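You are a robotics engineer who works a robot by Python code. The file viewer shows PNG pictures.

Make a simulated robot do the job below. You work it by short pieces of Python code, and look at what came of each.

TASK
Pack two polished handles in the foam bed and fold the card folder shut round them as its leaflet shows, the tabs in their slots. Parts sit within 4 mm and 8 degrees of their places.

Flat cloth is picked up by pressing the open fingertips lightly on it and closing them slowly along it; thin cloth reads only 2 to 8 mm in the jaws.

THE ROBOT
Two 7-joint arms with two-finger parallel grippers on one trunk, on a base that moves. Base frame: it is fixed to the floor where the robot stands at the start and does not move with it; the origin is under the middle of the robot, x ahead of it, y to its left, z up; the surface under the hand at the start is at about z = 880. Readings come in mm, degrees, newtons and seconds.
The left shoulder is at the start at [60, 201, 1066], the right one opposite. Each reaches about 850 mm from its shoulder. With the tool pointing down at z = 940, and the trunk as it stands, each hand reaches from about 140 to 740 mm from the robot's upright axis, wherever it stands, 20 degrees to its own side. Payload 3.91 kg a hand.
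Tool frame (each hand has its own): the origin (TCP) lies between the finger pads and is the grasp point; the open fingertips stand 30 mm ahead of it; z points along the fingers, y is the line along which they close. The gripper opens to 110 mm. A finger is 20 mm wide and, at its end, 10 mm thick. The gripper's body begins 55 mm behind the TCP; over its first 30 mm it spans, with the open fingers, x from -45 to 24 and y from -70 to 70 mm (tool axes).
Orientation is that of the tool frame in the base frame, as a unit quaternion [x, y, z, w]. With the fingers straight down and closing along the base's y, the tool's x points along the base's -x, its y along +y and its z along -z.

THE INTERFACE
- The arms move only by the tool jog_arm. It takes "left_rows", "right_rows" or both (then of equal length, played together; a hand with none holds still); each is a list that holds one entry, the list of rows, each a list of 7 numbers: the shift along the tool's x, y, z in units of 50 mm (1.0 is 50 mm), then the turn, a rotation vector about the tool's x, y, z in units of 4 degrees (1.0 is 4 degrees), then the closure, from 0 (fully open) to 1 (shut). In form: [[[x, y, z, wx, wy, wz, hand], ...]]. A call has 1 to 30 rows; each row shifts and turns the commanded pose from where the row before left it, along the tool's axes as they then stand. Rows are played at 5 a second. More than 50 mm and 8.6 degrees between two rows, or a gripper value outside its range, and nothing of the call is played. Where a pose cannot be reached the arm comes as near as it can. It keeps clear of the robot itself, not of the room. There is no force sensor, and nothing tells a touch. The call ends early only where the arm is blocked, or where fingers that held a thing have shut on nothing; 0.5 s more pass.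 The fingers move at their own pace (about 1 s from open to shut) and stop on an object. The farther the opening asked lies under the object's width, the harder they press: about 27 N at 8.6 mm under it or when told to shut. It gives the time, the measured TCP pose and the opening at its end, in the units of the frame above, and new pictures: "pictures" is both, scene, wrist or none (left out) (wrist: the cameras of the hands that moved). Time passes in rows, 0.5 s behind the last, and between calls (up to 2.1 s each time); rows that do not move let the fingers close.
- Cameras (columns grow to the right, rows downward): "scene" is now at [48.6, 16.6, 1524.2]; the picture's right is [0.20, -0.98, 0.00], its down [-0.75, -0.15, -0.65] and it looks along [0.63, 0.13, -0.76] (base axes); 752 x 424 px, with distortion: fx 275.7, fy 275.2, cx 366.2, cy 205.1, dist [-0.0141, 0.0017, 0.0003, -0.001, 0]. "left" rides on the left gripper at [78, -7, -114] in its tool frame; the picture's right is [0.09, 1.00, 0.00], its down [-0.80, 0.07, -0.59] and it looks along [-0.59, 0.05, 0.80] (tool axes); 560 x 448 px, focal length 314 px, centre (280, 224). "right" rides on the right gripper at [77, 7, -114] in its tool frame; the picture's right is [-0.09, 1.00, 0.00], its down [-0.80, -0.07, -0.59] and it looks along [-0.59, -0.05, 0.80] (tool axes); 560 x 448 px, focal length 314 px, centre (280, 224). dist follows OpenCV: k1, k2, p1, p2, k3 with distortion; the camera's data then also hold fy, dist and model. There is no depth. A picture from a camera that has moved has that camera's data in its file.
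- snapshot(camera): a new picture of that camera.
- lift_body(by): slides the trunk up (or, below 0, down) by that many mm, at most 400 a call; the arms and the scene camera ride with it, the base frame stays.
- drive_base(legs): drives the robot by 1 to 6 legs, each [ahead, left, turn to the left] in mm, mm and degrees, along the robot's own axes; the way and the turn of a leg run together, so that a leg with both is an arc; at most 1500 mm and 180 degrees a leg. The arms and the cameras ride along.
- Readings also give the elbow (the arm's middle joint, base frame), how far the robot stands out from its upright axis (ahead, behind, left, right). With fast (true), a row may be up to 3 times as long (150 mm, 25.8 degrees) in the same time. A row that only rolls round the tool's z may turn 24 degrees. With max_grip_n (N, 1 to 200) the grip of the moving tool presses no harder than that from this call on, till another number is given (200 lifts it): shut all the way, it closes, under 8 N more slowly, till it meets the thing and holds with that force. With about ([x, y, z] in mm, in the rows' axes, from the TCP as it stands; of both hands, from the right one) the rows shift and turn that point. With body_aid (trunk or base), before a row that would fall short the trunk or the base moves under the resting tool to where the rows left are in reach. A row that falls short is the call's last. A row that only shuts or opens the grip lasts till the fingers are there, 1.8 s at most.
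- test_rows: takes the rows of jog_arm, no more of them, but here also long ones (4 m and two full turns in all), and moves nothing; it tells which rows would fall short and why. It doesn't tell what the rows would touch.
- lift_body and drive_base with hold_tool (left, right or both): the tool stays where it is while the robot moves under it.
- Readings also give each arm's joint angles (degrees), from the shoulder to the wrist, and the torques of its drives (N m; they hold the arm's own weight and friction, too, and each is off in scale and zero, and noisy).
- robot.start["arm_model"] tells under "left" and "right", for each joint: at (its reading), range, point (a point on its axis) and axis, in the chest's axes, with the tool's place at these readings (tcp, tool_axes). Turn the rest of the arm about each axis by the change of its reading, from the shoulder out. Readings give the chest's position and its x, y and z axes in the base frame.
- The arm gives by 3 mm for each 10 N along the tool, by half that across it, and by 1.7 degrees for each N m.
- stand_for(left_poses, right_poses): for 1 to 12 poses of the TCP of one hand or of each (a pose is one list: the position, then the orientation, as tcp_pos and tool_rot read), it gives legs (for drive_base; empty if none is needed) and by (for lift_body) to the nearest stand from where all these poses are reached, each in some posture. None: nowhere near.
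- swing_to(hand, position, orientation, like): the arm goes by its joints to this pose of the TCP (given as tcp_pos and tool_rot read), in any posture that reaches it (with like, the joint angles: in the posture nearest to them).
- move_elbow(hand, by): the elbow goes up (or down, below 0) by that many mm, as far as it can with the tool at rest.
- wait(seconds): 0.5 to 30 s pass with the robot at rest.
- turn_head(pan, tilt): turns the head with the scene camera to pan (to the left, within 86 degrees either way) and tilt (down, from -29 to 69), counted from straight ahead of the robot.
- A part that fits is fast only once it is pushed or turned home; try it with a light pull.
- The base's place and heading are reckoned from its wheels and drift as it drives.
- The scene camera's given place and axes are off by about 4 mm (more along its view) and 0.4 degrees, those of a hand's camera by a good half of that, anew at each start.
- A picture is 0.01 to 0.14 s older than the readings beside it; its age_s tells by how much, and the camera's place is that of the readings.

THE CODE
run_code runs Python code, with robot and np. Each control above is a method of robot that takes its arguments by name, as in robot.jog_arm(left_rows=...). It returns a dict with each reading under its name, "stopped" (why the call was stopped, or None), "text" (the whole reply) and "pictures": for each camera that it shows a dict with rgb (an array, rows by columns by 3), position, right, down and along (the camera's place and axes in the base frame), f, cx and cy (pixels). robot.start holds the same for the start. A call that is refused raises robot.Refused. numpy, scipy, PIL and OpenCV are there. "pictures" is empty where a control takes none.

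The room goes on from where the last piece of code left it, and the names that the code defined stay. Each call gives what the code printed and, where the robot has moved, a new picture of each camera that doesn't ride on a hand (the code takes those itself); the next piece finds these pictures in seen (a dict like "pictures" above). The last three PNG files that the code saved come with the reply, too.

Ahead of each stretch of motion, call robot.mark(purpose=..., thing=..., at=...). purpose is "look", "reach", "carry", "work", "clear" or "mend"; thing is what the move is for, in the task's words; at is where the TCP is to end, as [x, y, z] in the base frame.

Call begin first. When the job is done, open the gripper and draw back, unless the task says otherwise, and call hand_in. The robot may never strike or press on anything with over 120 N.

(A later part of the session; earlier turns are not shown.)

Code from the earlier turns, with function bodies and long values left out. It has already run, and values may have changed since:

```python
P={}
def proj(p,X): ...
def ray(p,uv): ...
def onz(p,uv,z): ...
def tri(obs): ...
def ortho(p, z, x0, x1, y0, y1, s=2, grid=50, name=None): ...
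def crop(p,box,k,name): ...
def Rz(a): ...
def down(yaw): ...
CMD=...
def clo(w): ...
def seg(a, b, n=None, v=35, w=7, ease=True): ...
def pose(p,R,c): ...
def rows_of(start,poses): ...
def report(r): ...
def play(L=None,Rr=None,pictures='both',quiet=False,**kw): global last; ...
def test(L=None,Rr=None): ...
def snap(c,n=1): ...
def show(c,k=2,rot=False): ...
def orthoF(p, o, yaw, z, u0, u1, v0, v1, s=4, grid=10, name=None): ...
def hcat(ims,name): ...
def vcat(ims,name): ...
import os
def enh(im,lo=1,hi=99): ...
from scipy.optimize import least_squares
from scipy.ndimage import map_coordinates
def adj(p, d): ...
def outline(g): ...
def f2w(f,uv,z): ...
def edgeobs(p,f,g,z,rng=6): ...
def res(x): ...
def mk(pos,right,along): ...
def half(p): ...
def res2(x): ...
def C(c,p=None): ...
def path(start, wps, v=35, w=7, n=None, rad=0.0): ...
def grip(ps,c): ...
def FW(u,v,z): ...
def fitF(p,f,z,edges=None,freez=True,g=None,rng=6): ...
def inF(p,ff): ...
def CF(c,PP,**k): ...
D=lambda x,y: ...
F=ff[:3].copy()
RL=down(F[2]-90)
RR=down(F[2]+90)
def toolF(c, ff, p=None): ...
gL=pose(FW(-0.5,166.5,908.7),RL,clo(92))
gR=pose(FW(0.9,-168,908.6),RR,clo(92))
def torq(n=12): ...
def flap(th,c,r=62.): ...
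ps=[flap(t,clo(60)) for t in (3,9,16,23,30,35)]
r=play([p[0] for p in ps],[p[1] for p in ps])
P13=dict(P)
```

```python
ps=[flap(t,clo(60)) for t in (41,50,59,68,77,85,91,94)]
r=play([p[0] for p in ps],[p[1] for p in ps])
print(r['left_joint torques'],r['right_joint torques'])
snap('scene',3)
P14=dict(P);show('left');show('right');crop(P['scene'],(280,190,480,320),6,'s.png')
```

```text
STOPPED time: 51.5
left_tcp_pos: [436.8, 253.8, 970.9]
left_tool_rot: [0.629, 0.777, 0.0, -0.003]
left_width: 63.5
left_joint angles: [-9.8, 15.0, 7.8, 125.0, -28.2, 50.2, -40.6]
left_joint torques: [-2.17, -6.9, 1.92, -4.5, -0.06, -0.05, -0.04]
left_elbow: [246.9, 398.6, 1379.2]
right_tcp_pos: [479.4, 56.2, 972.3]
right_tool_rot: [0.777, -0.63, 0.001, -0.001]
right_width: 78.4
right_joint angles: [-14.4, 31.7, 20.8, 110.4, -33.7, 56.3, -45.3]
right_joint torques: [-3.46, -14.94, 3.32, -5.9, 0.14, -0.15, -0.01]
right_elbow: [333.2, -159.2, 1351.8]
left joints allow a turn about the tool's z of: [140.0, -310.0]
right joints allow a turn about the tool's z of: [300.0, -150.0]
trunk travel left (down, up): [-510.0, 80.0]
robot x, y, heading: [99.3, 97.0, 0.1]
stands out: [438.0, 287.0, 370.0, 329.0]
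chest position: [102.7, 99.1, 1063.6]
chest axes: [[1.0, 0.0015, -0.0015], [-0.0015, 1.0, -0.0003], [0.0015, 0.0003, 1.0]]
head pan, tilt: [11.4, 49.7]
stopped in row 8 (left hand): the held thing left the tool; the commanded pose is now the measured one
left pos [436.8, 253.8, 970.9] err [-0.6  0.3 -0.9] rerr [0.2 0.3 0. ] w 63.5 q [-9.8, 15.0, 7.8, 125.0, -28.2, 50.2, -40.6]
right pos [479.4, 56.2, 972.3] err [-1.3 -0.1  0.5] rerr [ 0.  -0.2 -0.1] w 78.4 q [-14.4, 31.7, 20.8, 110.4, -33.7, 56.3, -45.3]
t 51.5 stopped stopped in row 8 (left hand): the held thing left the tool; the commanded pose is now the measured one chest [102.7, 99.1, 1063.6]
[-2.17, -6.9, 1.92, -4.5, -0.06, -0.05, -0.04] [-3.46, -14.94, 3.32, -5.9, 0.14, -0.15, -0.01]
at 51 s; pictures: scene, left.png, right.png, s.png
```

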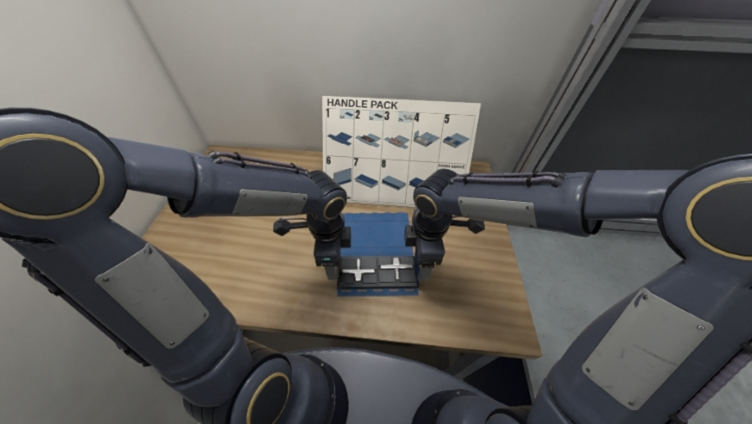

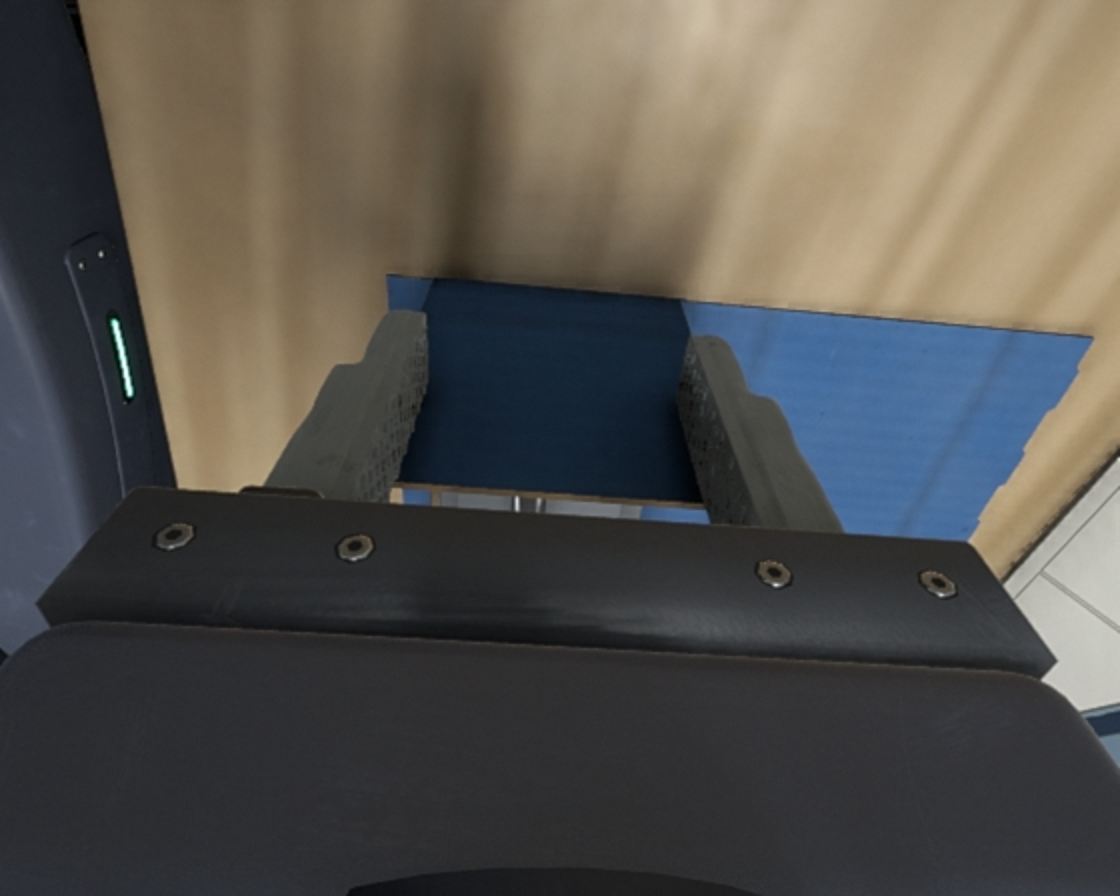

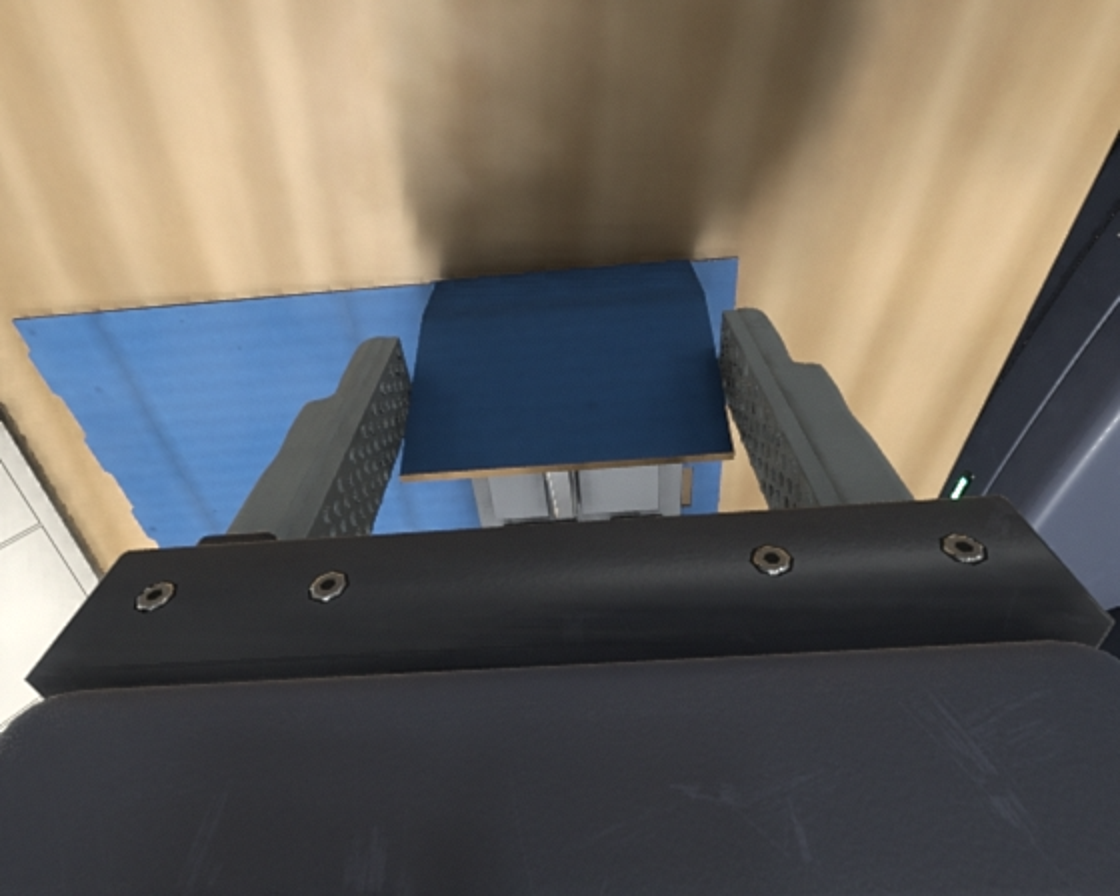

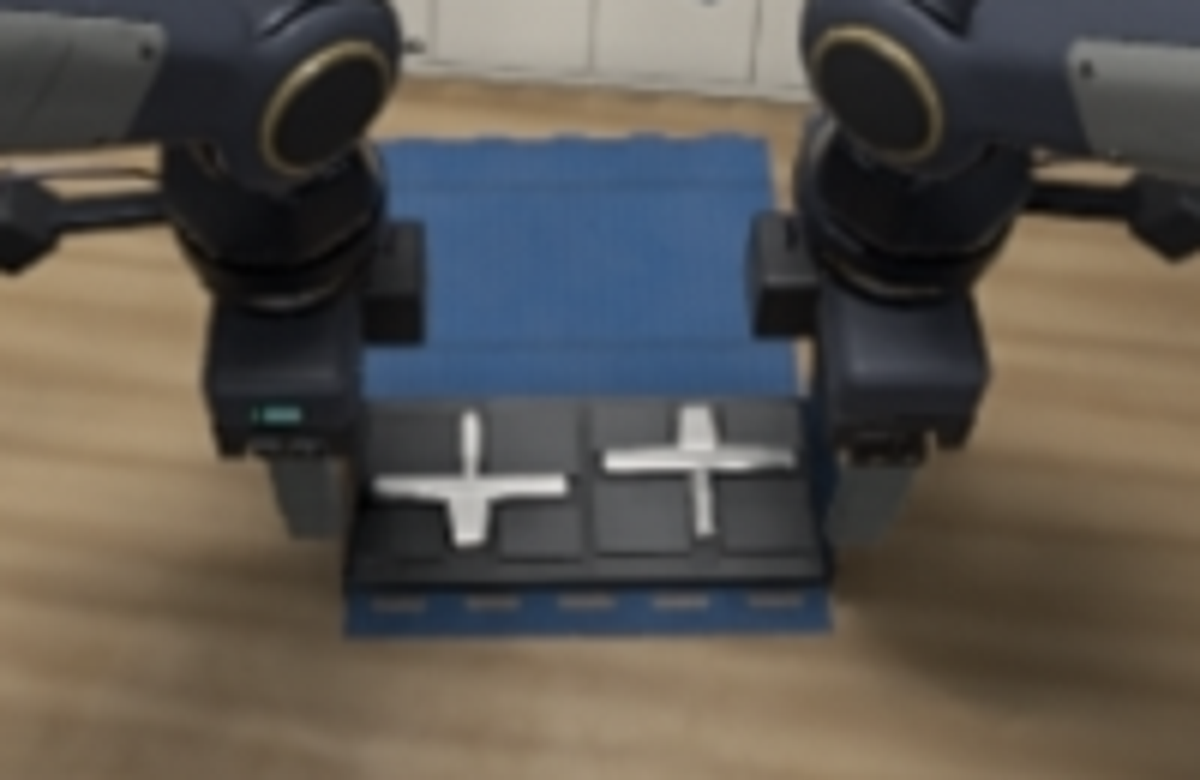

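```python
W_=97.6
def side_pts(sg,a1,a2):
    a1,a2=np.radians([a1,a1+a2]);p0=np.array([W_,.75]);p1=p0+28*np.array([np.cos(a1),np.sin(a1)]);p2=p1+70.4*np.array([np.cos(a2),np.sin(a2)])
    return np.array([[s*w,sg*p[0],p[1]] for p,w in ((p0,42.5),(p1,42.5),(p2,36.4)) for s in (-1,1)])
def back_pts(b1,b2,b3):
    a=np.radians(np.cumsum([b1,b2,b3]));ps=[np.array([45.,.75])]
    for l,t in zip((30,89.3,29.2),a): ps.append(ps[-1]+l*np.array([np.cos(t),np.sin(t)]))
    return np.array([[p[0],s*W_,p[1]] for p in ps for s in (-1,1)])
BASE_E=[0,1,7,8,9,10,11,12,13,14,20]
def fitside(q,sg,picks,x0=(90,0)):
    s=least_squares(lambda x:np.concatenate([proj(q,side_pts(sg,*x)[i])-D(*uv) for i,uv in picks.items()]),x0);return s.x,s.fun.round(1)
Q={}
for c in ['left','right']:
    f_=fitF(C(c),F,877,edges=BASE_E);t,Rm=toolF(c,f_[0]);print(c,f_,t,Rm[:,1]);Q[c]=inF(C(c),f_[0])
print(fitside(Q['right'],-1,{0:(691,260),1:(436,283),2:(706,295),3:(422,320),4:(733,455),5:(401,477)}))
print(fitside(Q['left'],1,{0:(435,279),1:(680,299),3:(691,335),4:(390,484),5:(706,504)}))
hcat([crop(P['left'],(180,125,380,265),4,'t.png'),crop(P['right'],(180,115,380,255),4,'t.png')],'c.png');os.remove('t.png')
```

```text
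left (array([459.25, 155.72,  11.95, 877.71]), 7, 0.02) [-1.05 98.76 92.55] [ 1. -0. -0.]
code18:11: RuntimeWarning: invalid value encountered in divide
  a=proj(p,A);b=proj(p,B);d=b-a;d/=np.linalg.norm(d,axis=1)[:,None]
right (array([459.29, 152.68,  11.88, 876.51]), 54, 0.15) [ -0.8  -99.13  94.1 ] [-1. -0. -0.]
(array([91.11,  3.48]), array([-1.5,  0.3, -0.5, -0.4, -1.4,  0.4, -0.8, -0.5, -0. ,  0.3, -3. ,  0.8]))
(array([101.79,  -4.21]), array([-0.7, -8. ,  1.8, -7.1,  1.3,  0.5,  1.2, -0.2,  2.1,  0.8]))
at 51 s; pictures: c.png
```

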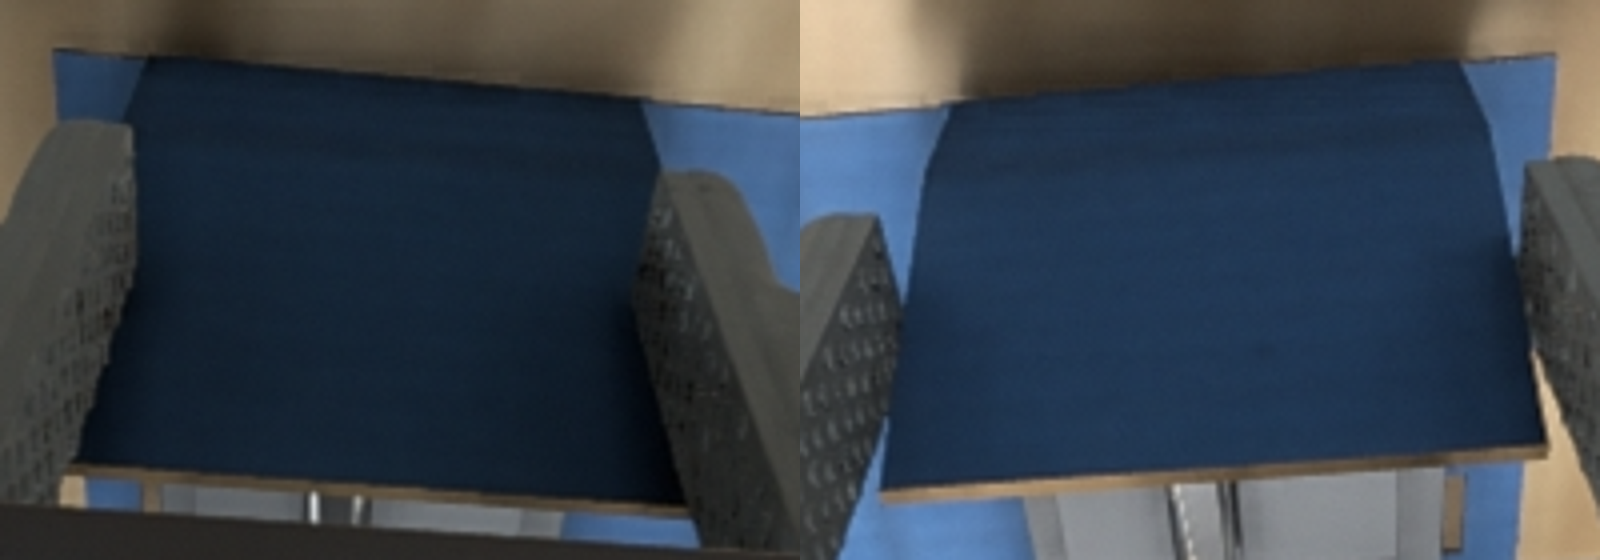

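```python
def edgeobs(p,f,g,z,rng=6):
    im=p['rgb'].astype(float); out=[]
    for k,(a,b) in enumerate(outline(g)):
        a=np.array(a);b=np.array(b);Ln=np.linalg.norm(b-a);t=(b-a)/Ln;nrm=np.array([t[1],-t[0]])
        for s in np.arange(4,Ln-3.9,3):
            ds=np.arange(-rng,rng+.01,.1); uv=proj(p,f2w(f,a+t*s+ds[:,None]*nrm,z))
            if uv.min()<2 or uv[:,0].max()>im.shape[1]-3 or uv[:,1].max()>im.shape[0]-3: continue
            c=np.stack([map_coordinates(im[...,i],[uv[:,1],uv[:,0]],order=1) for i in range(3)],-1)
            if not(c[0,2]>1.5*c[0,0]+10 and c[-1,0]>1.2*c[-1,2]+5 and c[-1,0]>c[0,0]+30): continue
            th=(c[:10,0].mean()+c[-10:,0].mean())/2; i=np.argmax(c[:,0]>th)
            out.append((k,uv[i]))
    return out
F=np.array([459.3,151.5,11.9])
for c in ['left','right']:
    f_=fitF(C(c),F,877,edges=BASE_E,rng=7);t,Rm=toolF(c,f_[0]);print(c,f_,t,Rm[:,1]);Q[c]=inF(C(c),f_[0])
print(fitF(C('scene'),F,877,edges=BASE_E))
print(fitside(Q['right'],-1,{0:(691,260),1:(436,283),2:(706,295),3:(422,320),4:(733,455),5:(401,477)}))
print(fitside(Q['left'],1,{0:(435,279),1:(680,299),3:(691,335),4:(390,484),5:(706,504)}))
for c,sg,pk in [('left',1,{4:(388,319),5:(731,345),2:(413,421),3:(680,437)}),('right',-1,{4:(733,321),5:(382,351),2:(711,412),3:(437,438)})]:
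    p=C(c,P13[c]);f_=fitF(p,F+[0,3,0],877,edges=BASE_E,rng=7);print(f_,toolF(c,f_[0],P13[c])[0],fitside(inF(p,f_[0]),sg,pk,(35,0)))
```

```text
left (array([460.28, 150.33,  11.88, 877.69]), 63, 0.12) [ -1.06 104.24  92.57] [ 1.  0. -0.]
right (array([459.18, 152.61,  11.88, 876.59]), 76, 0.57) [ -0.67 -99.09  94.01] [-1. -0. -0.]
(array([460.6 , 149.82,  12.79, 877.47]), 2, 0.01)
(array([91.12,  3.45]), array([-1.2,  0.3, -0.3, -0.4, -1.1,  0.4, -0.7, -0.5,  0.3,  0.3, -2.8,  0.7]))
(array([89.42,  8.24]), array([-0.5, -0.2,  0.1,  0.5,  1.6,  0.2,  0.8, -0.2,  2.5,  1. ]))
(array([460.24, 154.98,  12.02, 879.3 ]), 43, 0.11) [ -0.7  156.85  66.12] (array([34.2 ,  4.27]), array([ 1.4, -0.7,  2.9,  0.8,  0.2, -1.1,  0.2,  1. ]))
(array([459.64, 156.11,  12.22, 876.97]), 41, 0.16) [  -0.61 -156.7    67.52] (array([32.78,  7.73]), array([-1.1, -0.2, -2.9,  0.4, -2.4,  1.1, -0.6, -1. ]))
at 51 s; pictures: none, as the robot has not moved
```

```python
CMD['left']=[np.array([437.0,253.7,970.85]),RL,clo(60)];CMD['right']=[np.array([480.0,56.2,972.35]),RR,clo(60)]
F=np.array([459.9,152.6,11.9])
def flap2(a1,ph,cl=clo(56),cr=clo(56)):
    a,p=np.radians([a1,ph]);v=W_+28*np.cos(a)+34*np.cos(p);z=.75+28*np.sin(a)+34*np.sin(p)
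    return pose(FW(-1,v+9.5,910+z+.5),RL,cl),pose(FW(-.3,-v-4.3,910+z-.4),RR,cr)
ps=[flap2(*a) for a in [(95,102),(98,113),(100,126),(100,139),(100,152),(100,164),(99,173),(98,179)]]
test([p[0] for p in ps],[p[1] for p in ps])
robot.mark(purpose='work',thing='side flaps of the card folder',at=ps[-1][0][0].tolist())
r=play([p[0] for p in ps],[p[1] for p in ps])
print(r['left_joint torques'],r['right_joint torques'])
snap('scene',3)
P15=dict(P);show('left');show('right');crop(P['scene'],(280,190,480,320),6,'s.png')
for c in ['left','right']:
    f_=fitF(C(c),F,877,edges=BASE_E,rng=7);t,Rm=toolF(c,f_[0]);print(c,f_,t,Rm[:,1]);Q[c]=inF(C(c),f_[0])
```

```text
every row is in reach
left pos [445.6, 218.9, 940.0] err [ 0.9 -1.2  0.4] rerr [0.3 0.2 0.2] w 54.7 q [-13.7, 23.6, 7.4, 124.0, -31.7, 45.1, -32.2]
right pos [474.1, 91.1, 941.4] err [1.3 1.2 2.7] rerr [-0.1 -0.3 -0.1] w 78.6 q [-19.3, 38.4, 19.1, 110.1, -36.8, 51.9, -38.3]
t 53.4 stopped None chest [102.8, 99.0, 1063.6]
[-1.82, -8.34, 1.51, -3.55, -0.18, 0.16, -0.04] [-3.05, -15.72, 3.03, -4.78, -0.07, -0.1, -0.02]
left (array([460.1 , 150.87,  11.93, 877.5 ]), 61, 0.12) [-0.01 69.67 61.99] [ 1.    0.   -0.01]
right (array([460.61, 154.13,  11.71, 877.69]), 60, 0.28) [ -0.53 -64.59  62.08] [-1.   -0.   -0.01]
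at 53 s; pictures: scene, left.png, right.png, s.png
```

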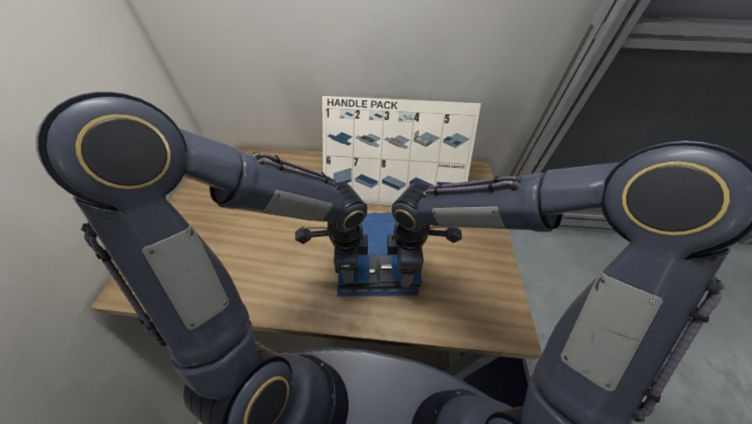

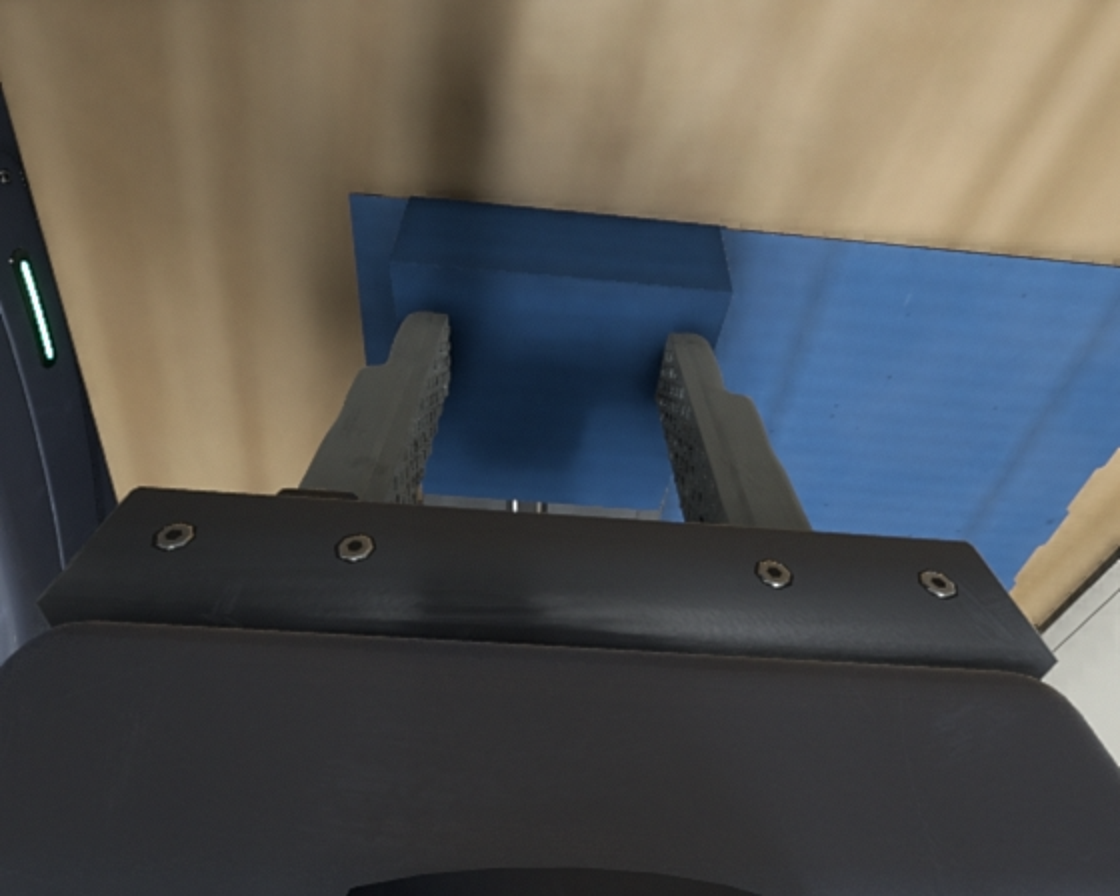

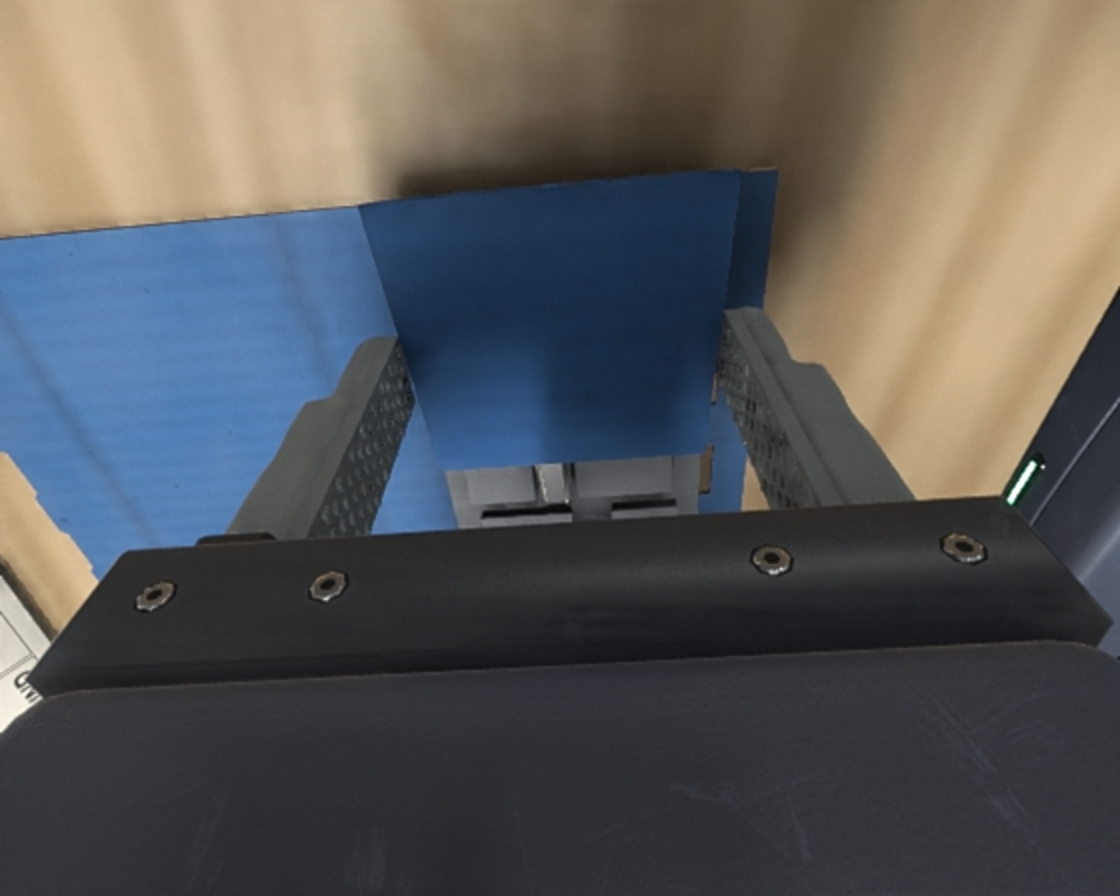

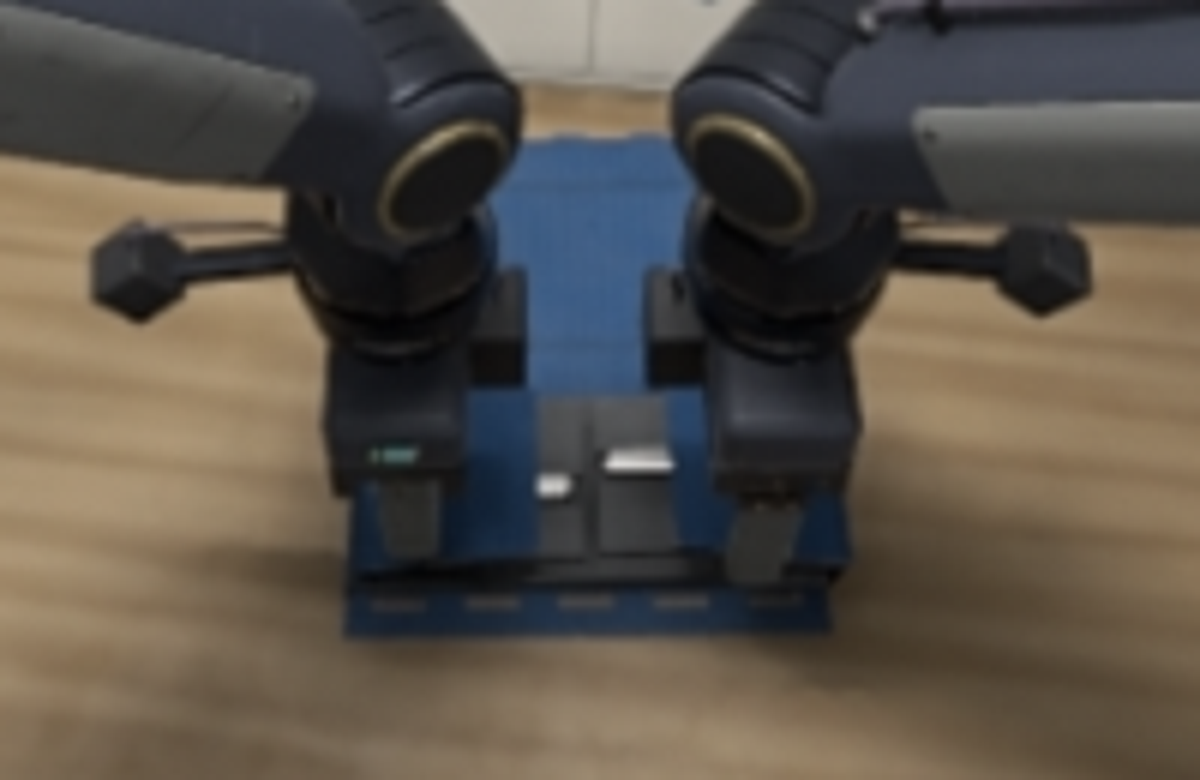

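```python
print(fitside(Q['right'],-1,{2:(740,172),3:(359,208),4:(707,453),5:(443,471)},(85,95)))
print(fitside(Q['left'],1,{0:(410,198),1:(719,226),2:(391,261),3:(732,293),4:(421,494),5:(659,511)},(95,85)))
hcat([crop(P['left'],(170,85,390,265),4,'t.png'),crop(P['right'],(170,75,395,265),4,'t.png')],'c.png');os.remove('t.png')
```

```text
(array([76.97, 96.82]), array([ 0.2,  0.6, -1.4, -0.3, -2.3,  0.3, -1.7, -0.1]))
(array([106.56,  70.6 ]), array([-0.3,  0. ,  0.4,  0.7, -1. ,  0.4,  0.9, -0.1,  0.8,  0.1,  0.2,  0.1]))
at 53 s; pictures: c.png
```

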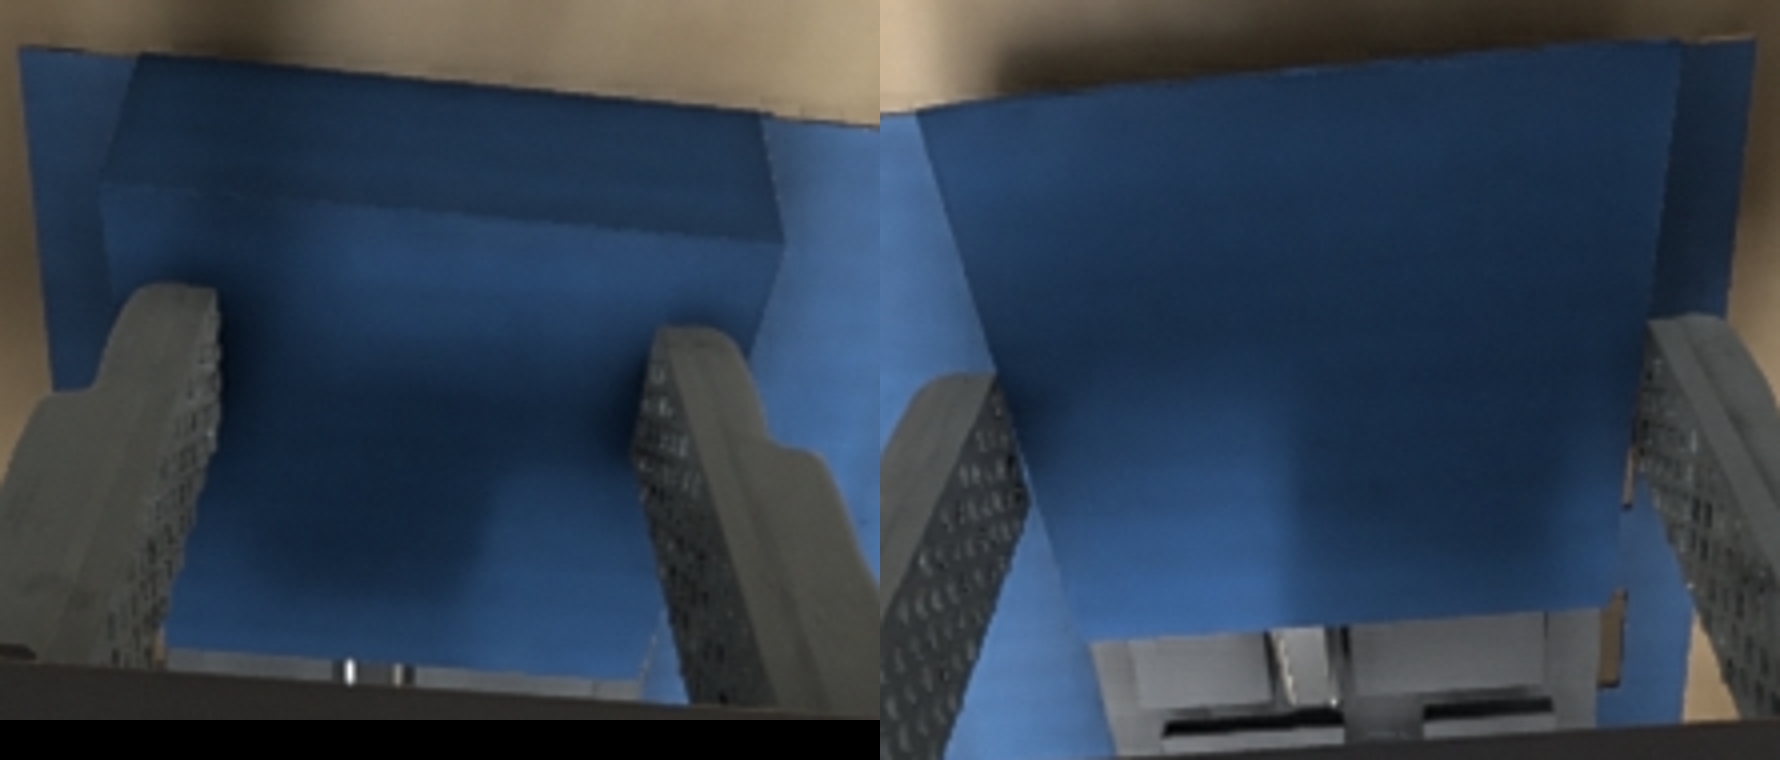

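```python
def dF(du,dv,dz): return Rz(F[2]).apply([du,dv,dz])
l0,r0=CMD['left'],CMD['right']
L=[pose(l0[0]+dF(0,dv,dz),RL,l0[2]) for dv,dz in [(0.5,-2.4),(3,-2.4),(6.5,-2.0),(10,-2.0),(13,-2.3),(14.5,-2.6)]]
Rr=[pose(r0[0]+dF(0,dv,dz),RR,r0[2]) for dv,dz in [(0,-1.5),(2,-1.2),(5,-0.8),(8,-0.8),(11,-0.9),(12.5,-1.0)]]
r=play(L,Rr)
print(r['left_joint torques'],r['right_joint torques'])
P16=dict(P);show('left');show('right');crop(P['scene'],(280,190,480,320),6,'s.png')
for c in ['left','right']:
    f_=fitF(C(c),F,877,edges=BASE_E,rng=7);t,Rm=toolF(c,f_[0]);print(c,f_,t,Rm[:,1]);Q[c]=inF(C(c),f_[0])
```

```text
left pos [443.4, 235.2, 939.0] err [1.7 0.9 2. ] rerr [0.2 0.1 0.1] w 54.7 q [-11.9, 22.0, 6.8, 125.4, -32.1, 44.4, -34.2]
right pos [470.3, 102.2, 938.6] err [0.1 0.1 0.9] rerr [-0.1 -0.3 -0.2] w 78.5 q [-20.9, 39.7, 19.1, 109.2, -36.8, 52.0, -36.7]
t 55.1 stopped None chest [102.7, 99.0, 1063.6]
[-2.39, -7.64, 1.26, -3.51, -0.19, -0.03, 0.04] [-4.28, -15.09, 4.14, -5.14, 0.35, -0.3, -0.01]
left (array([458.73, 151.21,  11.86, 878.67]), 57, 0.13) [-0.2  84.25 60.64] [ 1. -0. -0.]
right (array([460.48, 152.96,  11.72, 877.8 ]), 58, 0.21) [ -0.64 -52.69  60.37] [-1.   -0.   -0.01]
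at 55 s; pictures: scene, left.png, right.png, s.png
```

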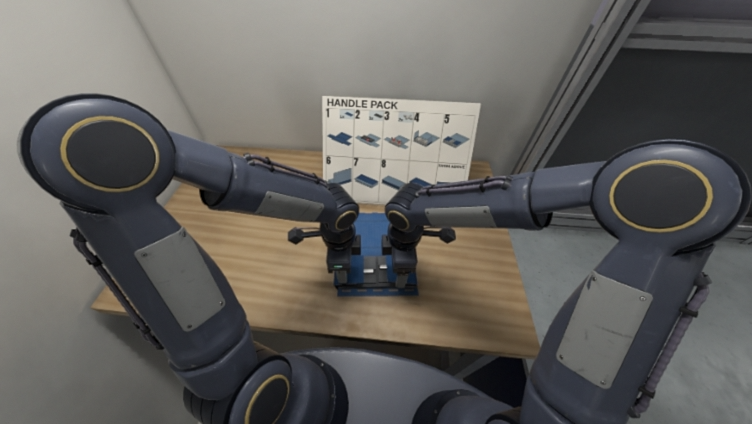

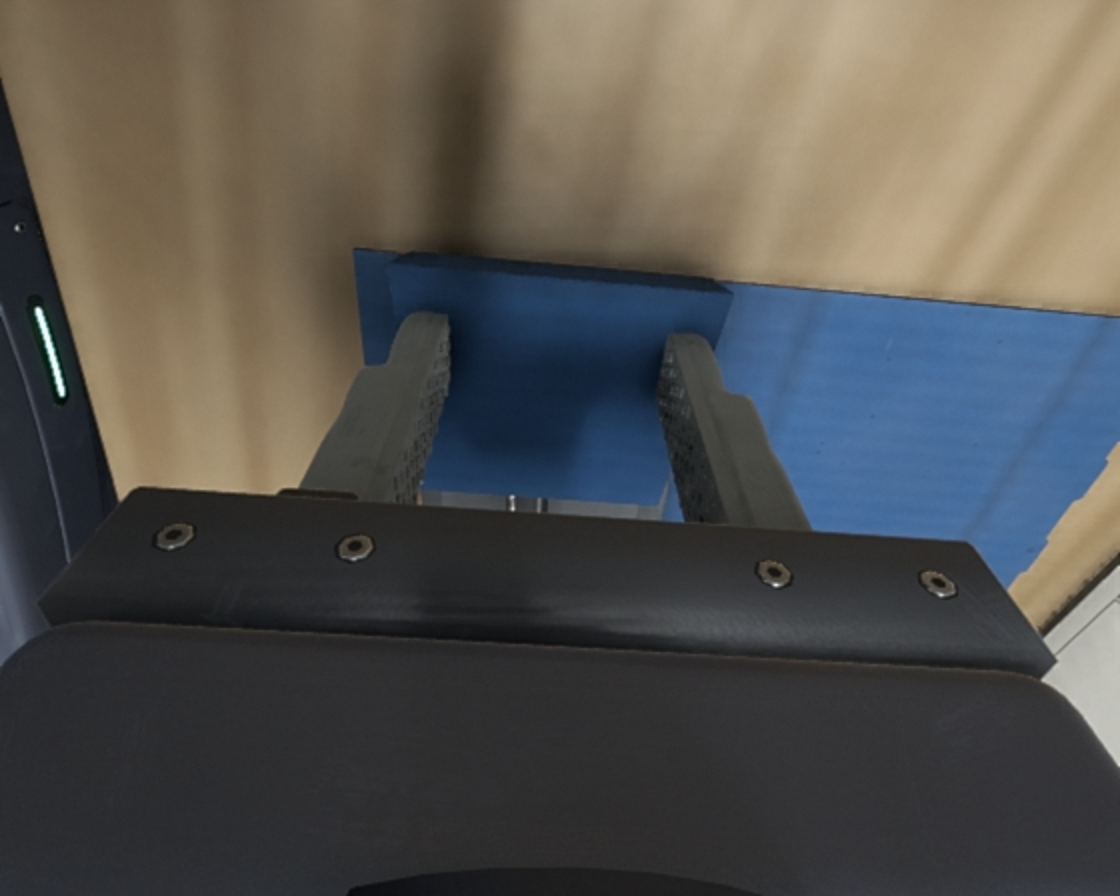

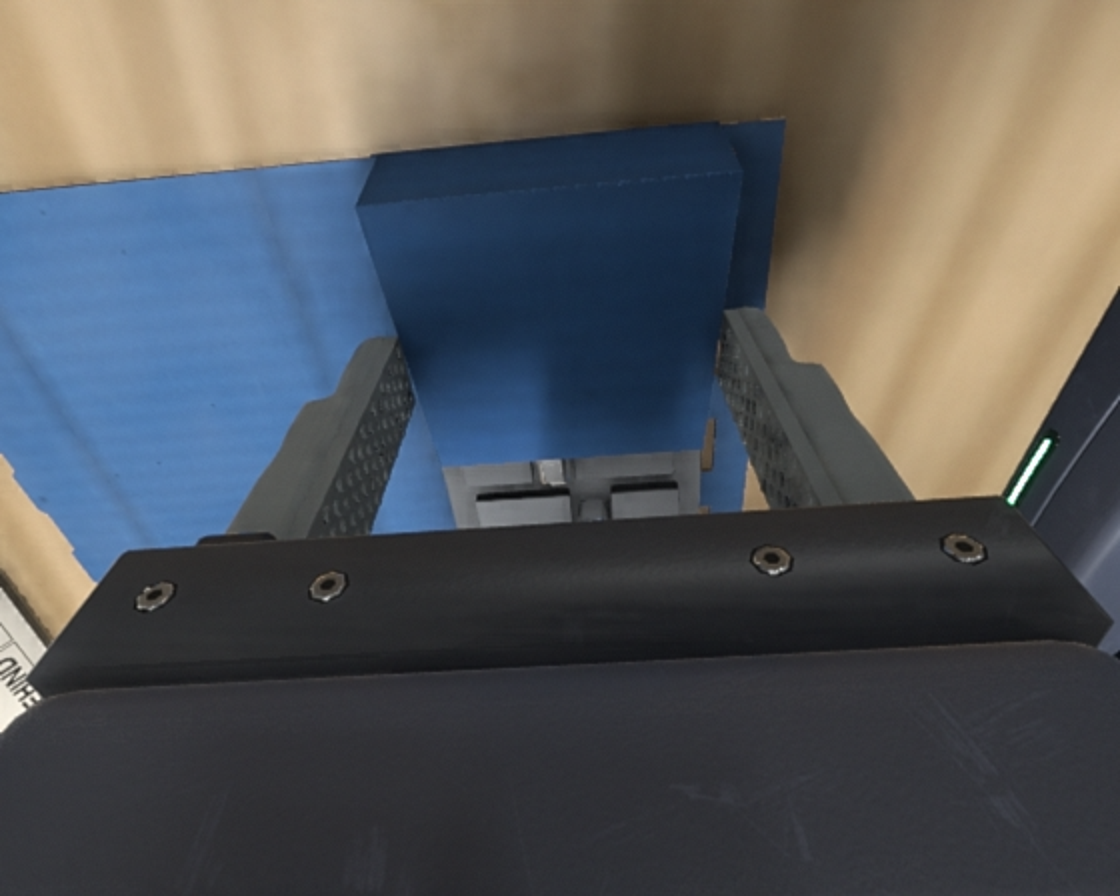

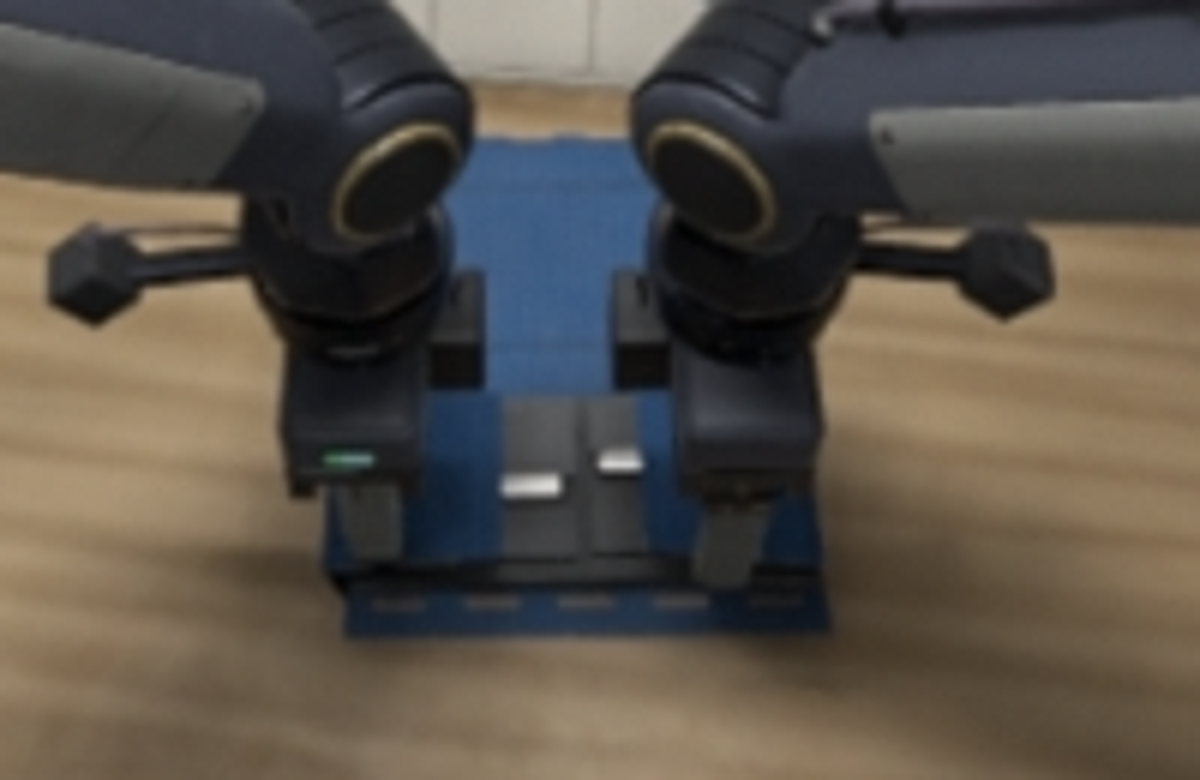

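```python
print(fitside(Q['right'],-1,{2:(741,170),3:(357,206),4:(709,450),5:(442,467)},(85,95))[0],fitside(Q['left'],1,{2:(391,262),3:(733,294),4:(422,490),5:(658,506)},(95,85))[0])
l0,r0=CMD['left'],CMD['right']
robot.mark(purpose='clear',thing='side flaps of the card folder',at=FW(0,125,950).tolist())
r=play([pose(l0[0]+[0,0,3],RL,l0[2]),pose(l0[0]+[0,0,8],RL,l0[2]),pose(l0[0]+dF(0,3,12),RL,l0[2])],[pose(r0[0],RR,clo(94))]*3,pictures=None)
RL5=down(F[2]-90+5);RR5=down(F[2]+90-5)
gL=pose(FW(152,113,914),RL5,1);gR=pose(FW(152,-113,914),RR5,1)
L=path(CMD['left'],[pose(FW(0,128,953),RL,l0[2]),pose(FW(135,124,935),RL5,1),gL],n=12,rad=15)
Rr=path(CMD['right'],[pose(FW(0,-75,950),RR,clo(94)),pose(FW(0,-132,953),RR,clo(94)),pose(FW(135,-124,935),RR5,1),gR],n=12,rad=12)
test(L,Rr)
robot.mark(purpose='reach',thing='lid of the card folder',at=FW(152,107,909).tolist())
r=play(L+[gL],Rr+[gR],max_grip_n=30)
print(r['left_joint torques'],r['right_joint torques'])
for c in ['left','right','scene']: snap(c,3)
P17=dict(P);show('left');show('right');crop(P['scene'],(280,190,480,320),6,'s.png')
LID_E=[7,8,9,10,11,12,13,14]
for c in ['left','right']:
    f_=fitF(C(c),F,877,edges=LID_E,rng=6,freez=False);t,Rm=toolF(c,f_[0]);print(c,f_,t,Rm[:,1]);Q[c]=inF(C(c),f_[0])
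```

```text
[99.48 76.44] [ 75.6  104.27]
left pos [442.1, 236.6, 949.6] err [ 1.1 -0.6  0.6] rerr [0.2 0.3 0.1] w 54.8 q [-11.5, 20.0, 7.5, 124.9, -30.5, 46.6, -35.9]
right pos [469.0, 104.3, 938.7] err [-1.2  2.2  1. ] rerr [ 0.  -0.2 -0.2] w 93.4 q [-21.0, 39.8, 19.1, 109.1, -36.8, 52.0, -36.6]
t 56.2 stopped None chest [102.8, 99.2, 1063.6]
every row is in reach
left pos [586.8, 293.5, 914.7] err [ 1.5 -1.   0.7] rerr [ 0.   0.3 -0.1] w 0.1 q [-1.1, 37.0, 3.2, 98.1, -29.2, 50.1, -49.5]
right pos [633.6, 74.9, 913.5] err [ 1.7  1.5 -0.5] rerr [ 0.2 -0.2  0.3] w 0.0 q [-12.1, 54.6, 15.4, 78.7, -36.1, 61.0, -53.5]
t 59.8 stopped None chest [104.4, 98.1, 1067.1]
[-4.76, -12.73, 2.49, -4.73, -0.04, 0.16, 0.01] [-4.81, -23.52, 4.22, -5.83, 0.04, -0.05, -0.04]
left (array([460.99, 151.31,  11.8 , 877.  ]), 26, 0.21) [152.31 112.85  36.63] [1.   0.09 0.  ]
right (array([459.49, 154.29,  11.92, 877.  ]), 36, 0.15) [ 152.62 -114.43   36.11] [-1.    0.08 -0.01]
at 60 s; pictures: scene, left.png, right.png, s.png
```

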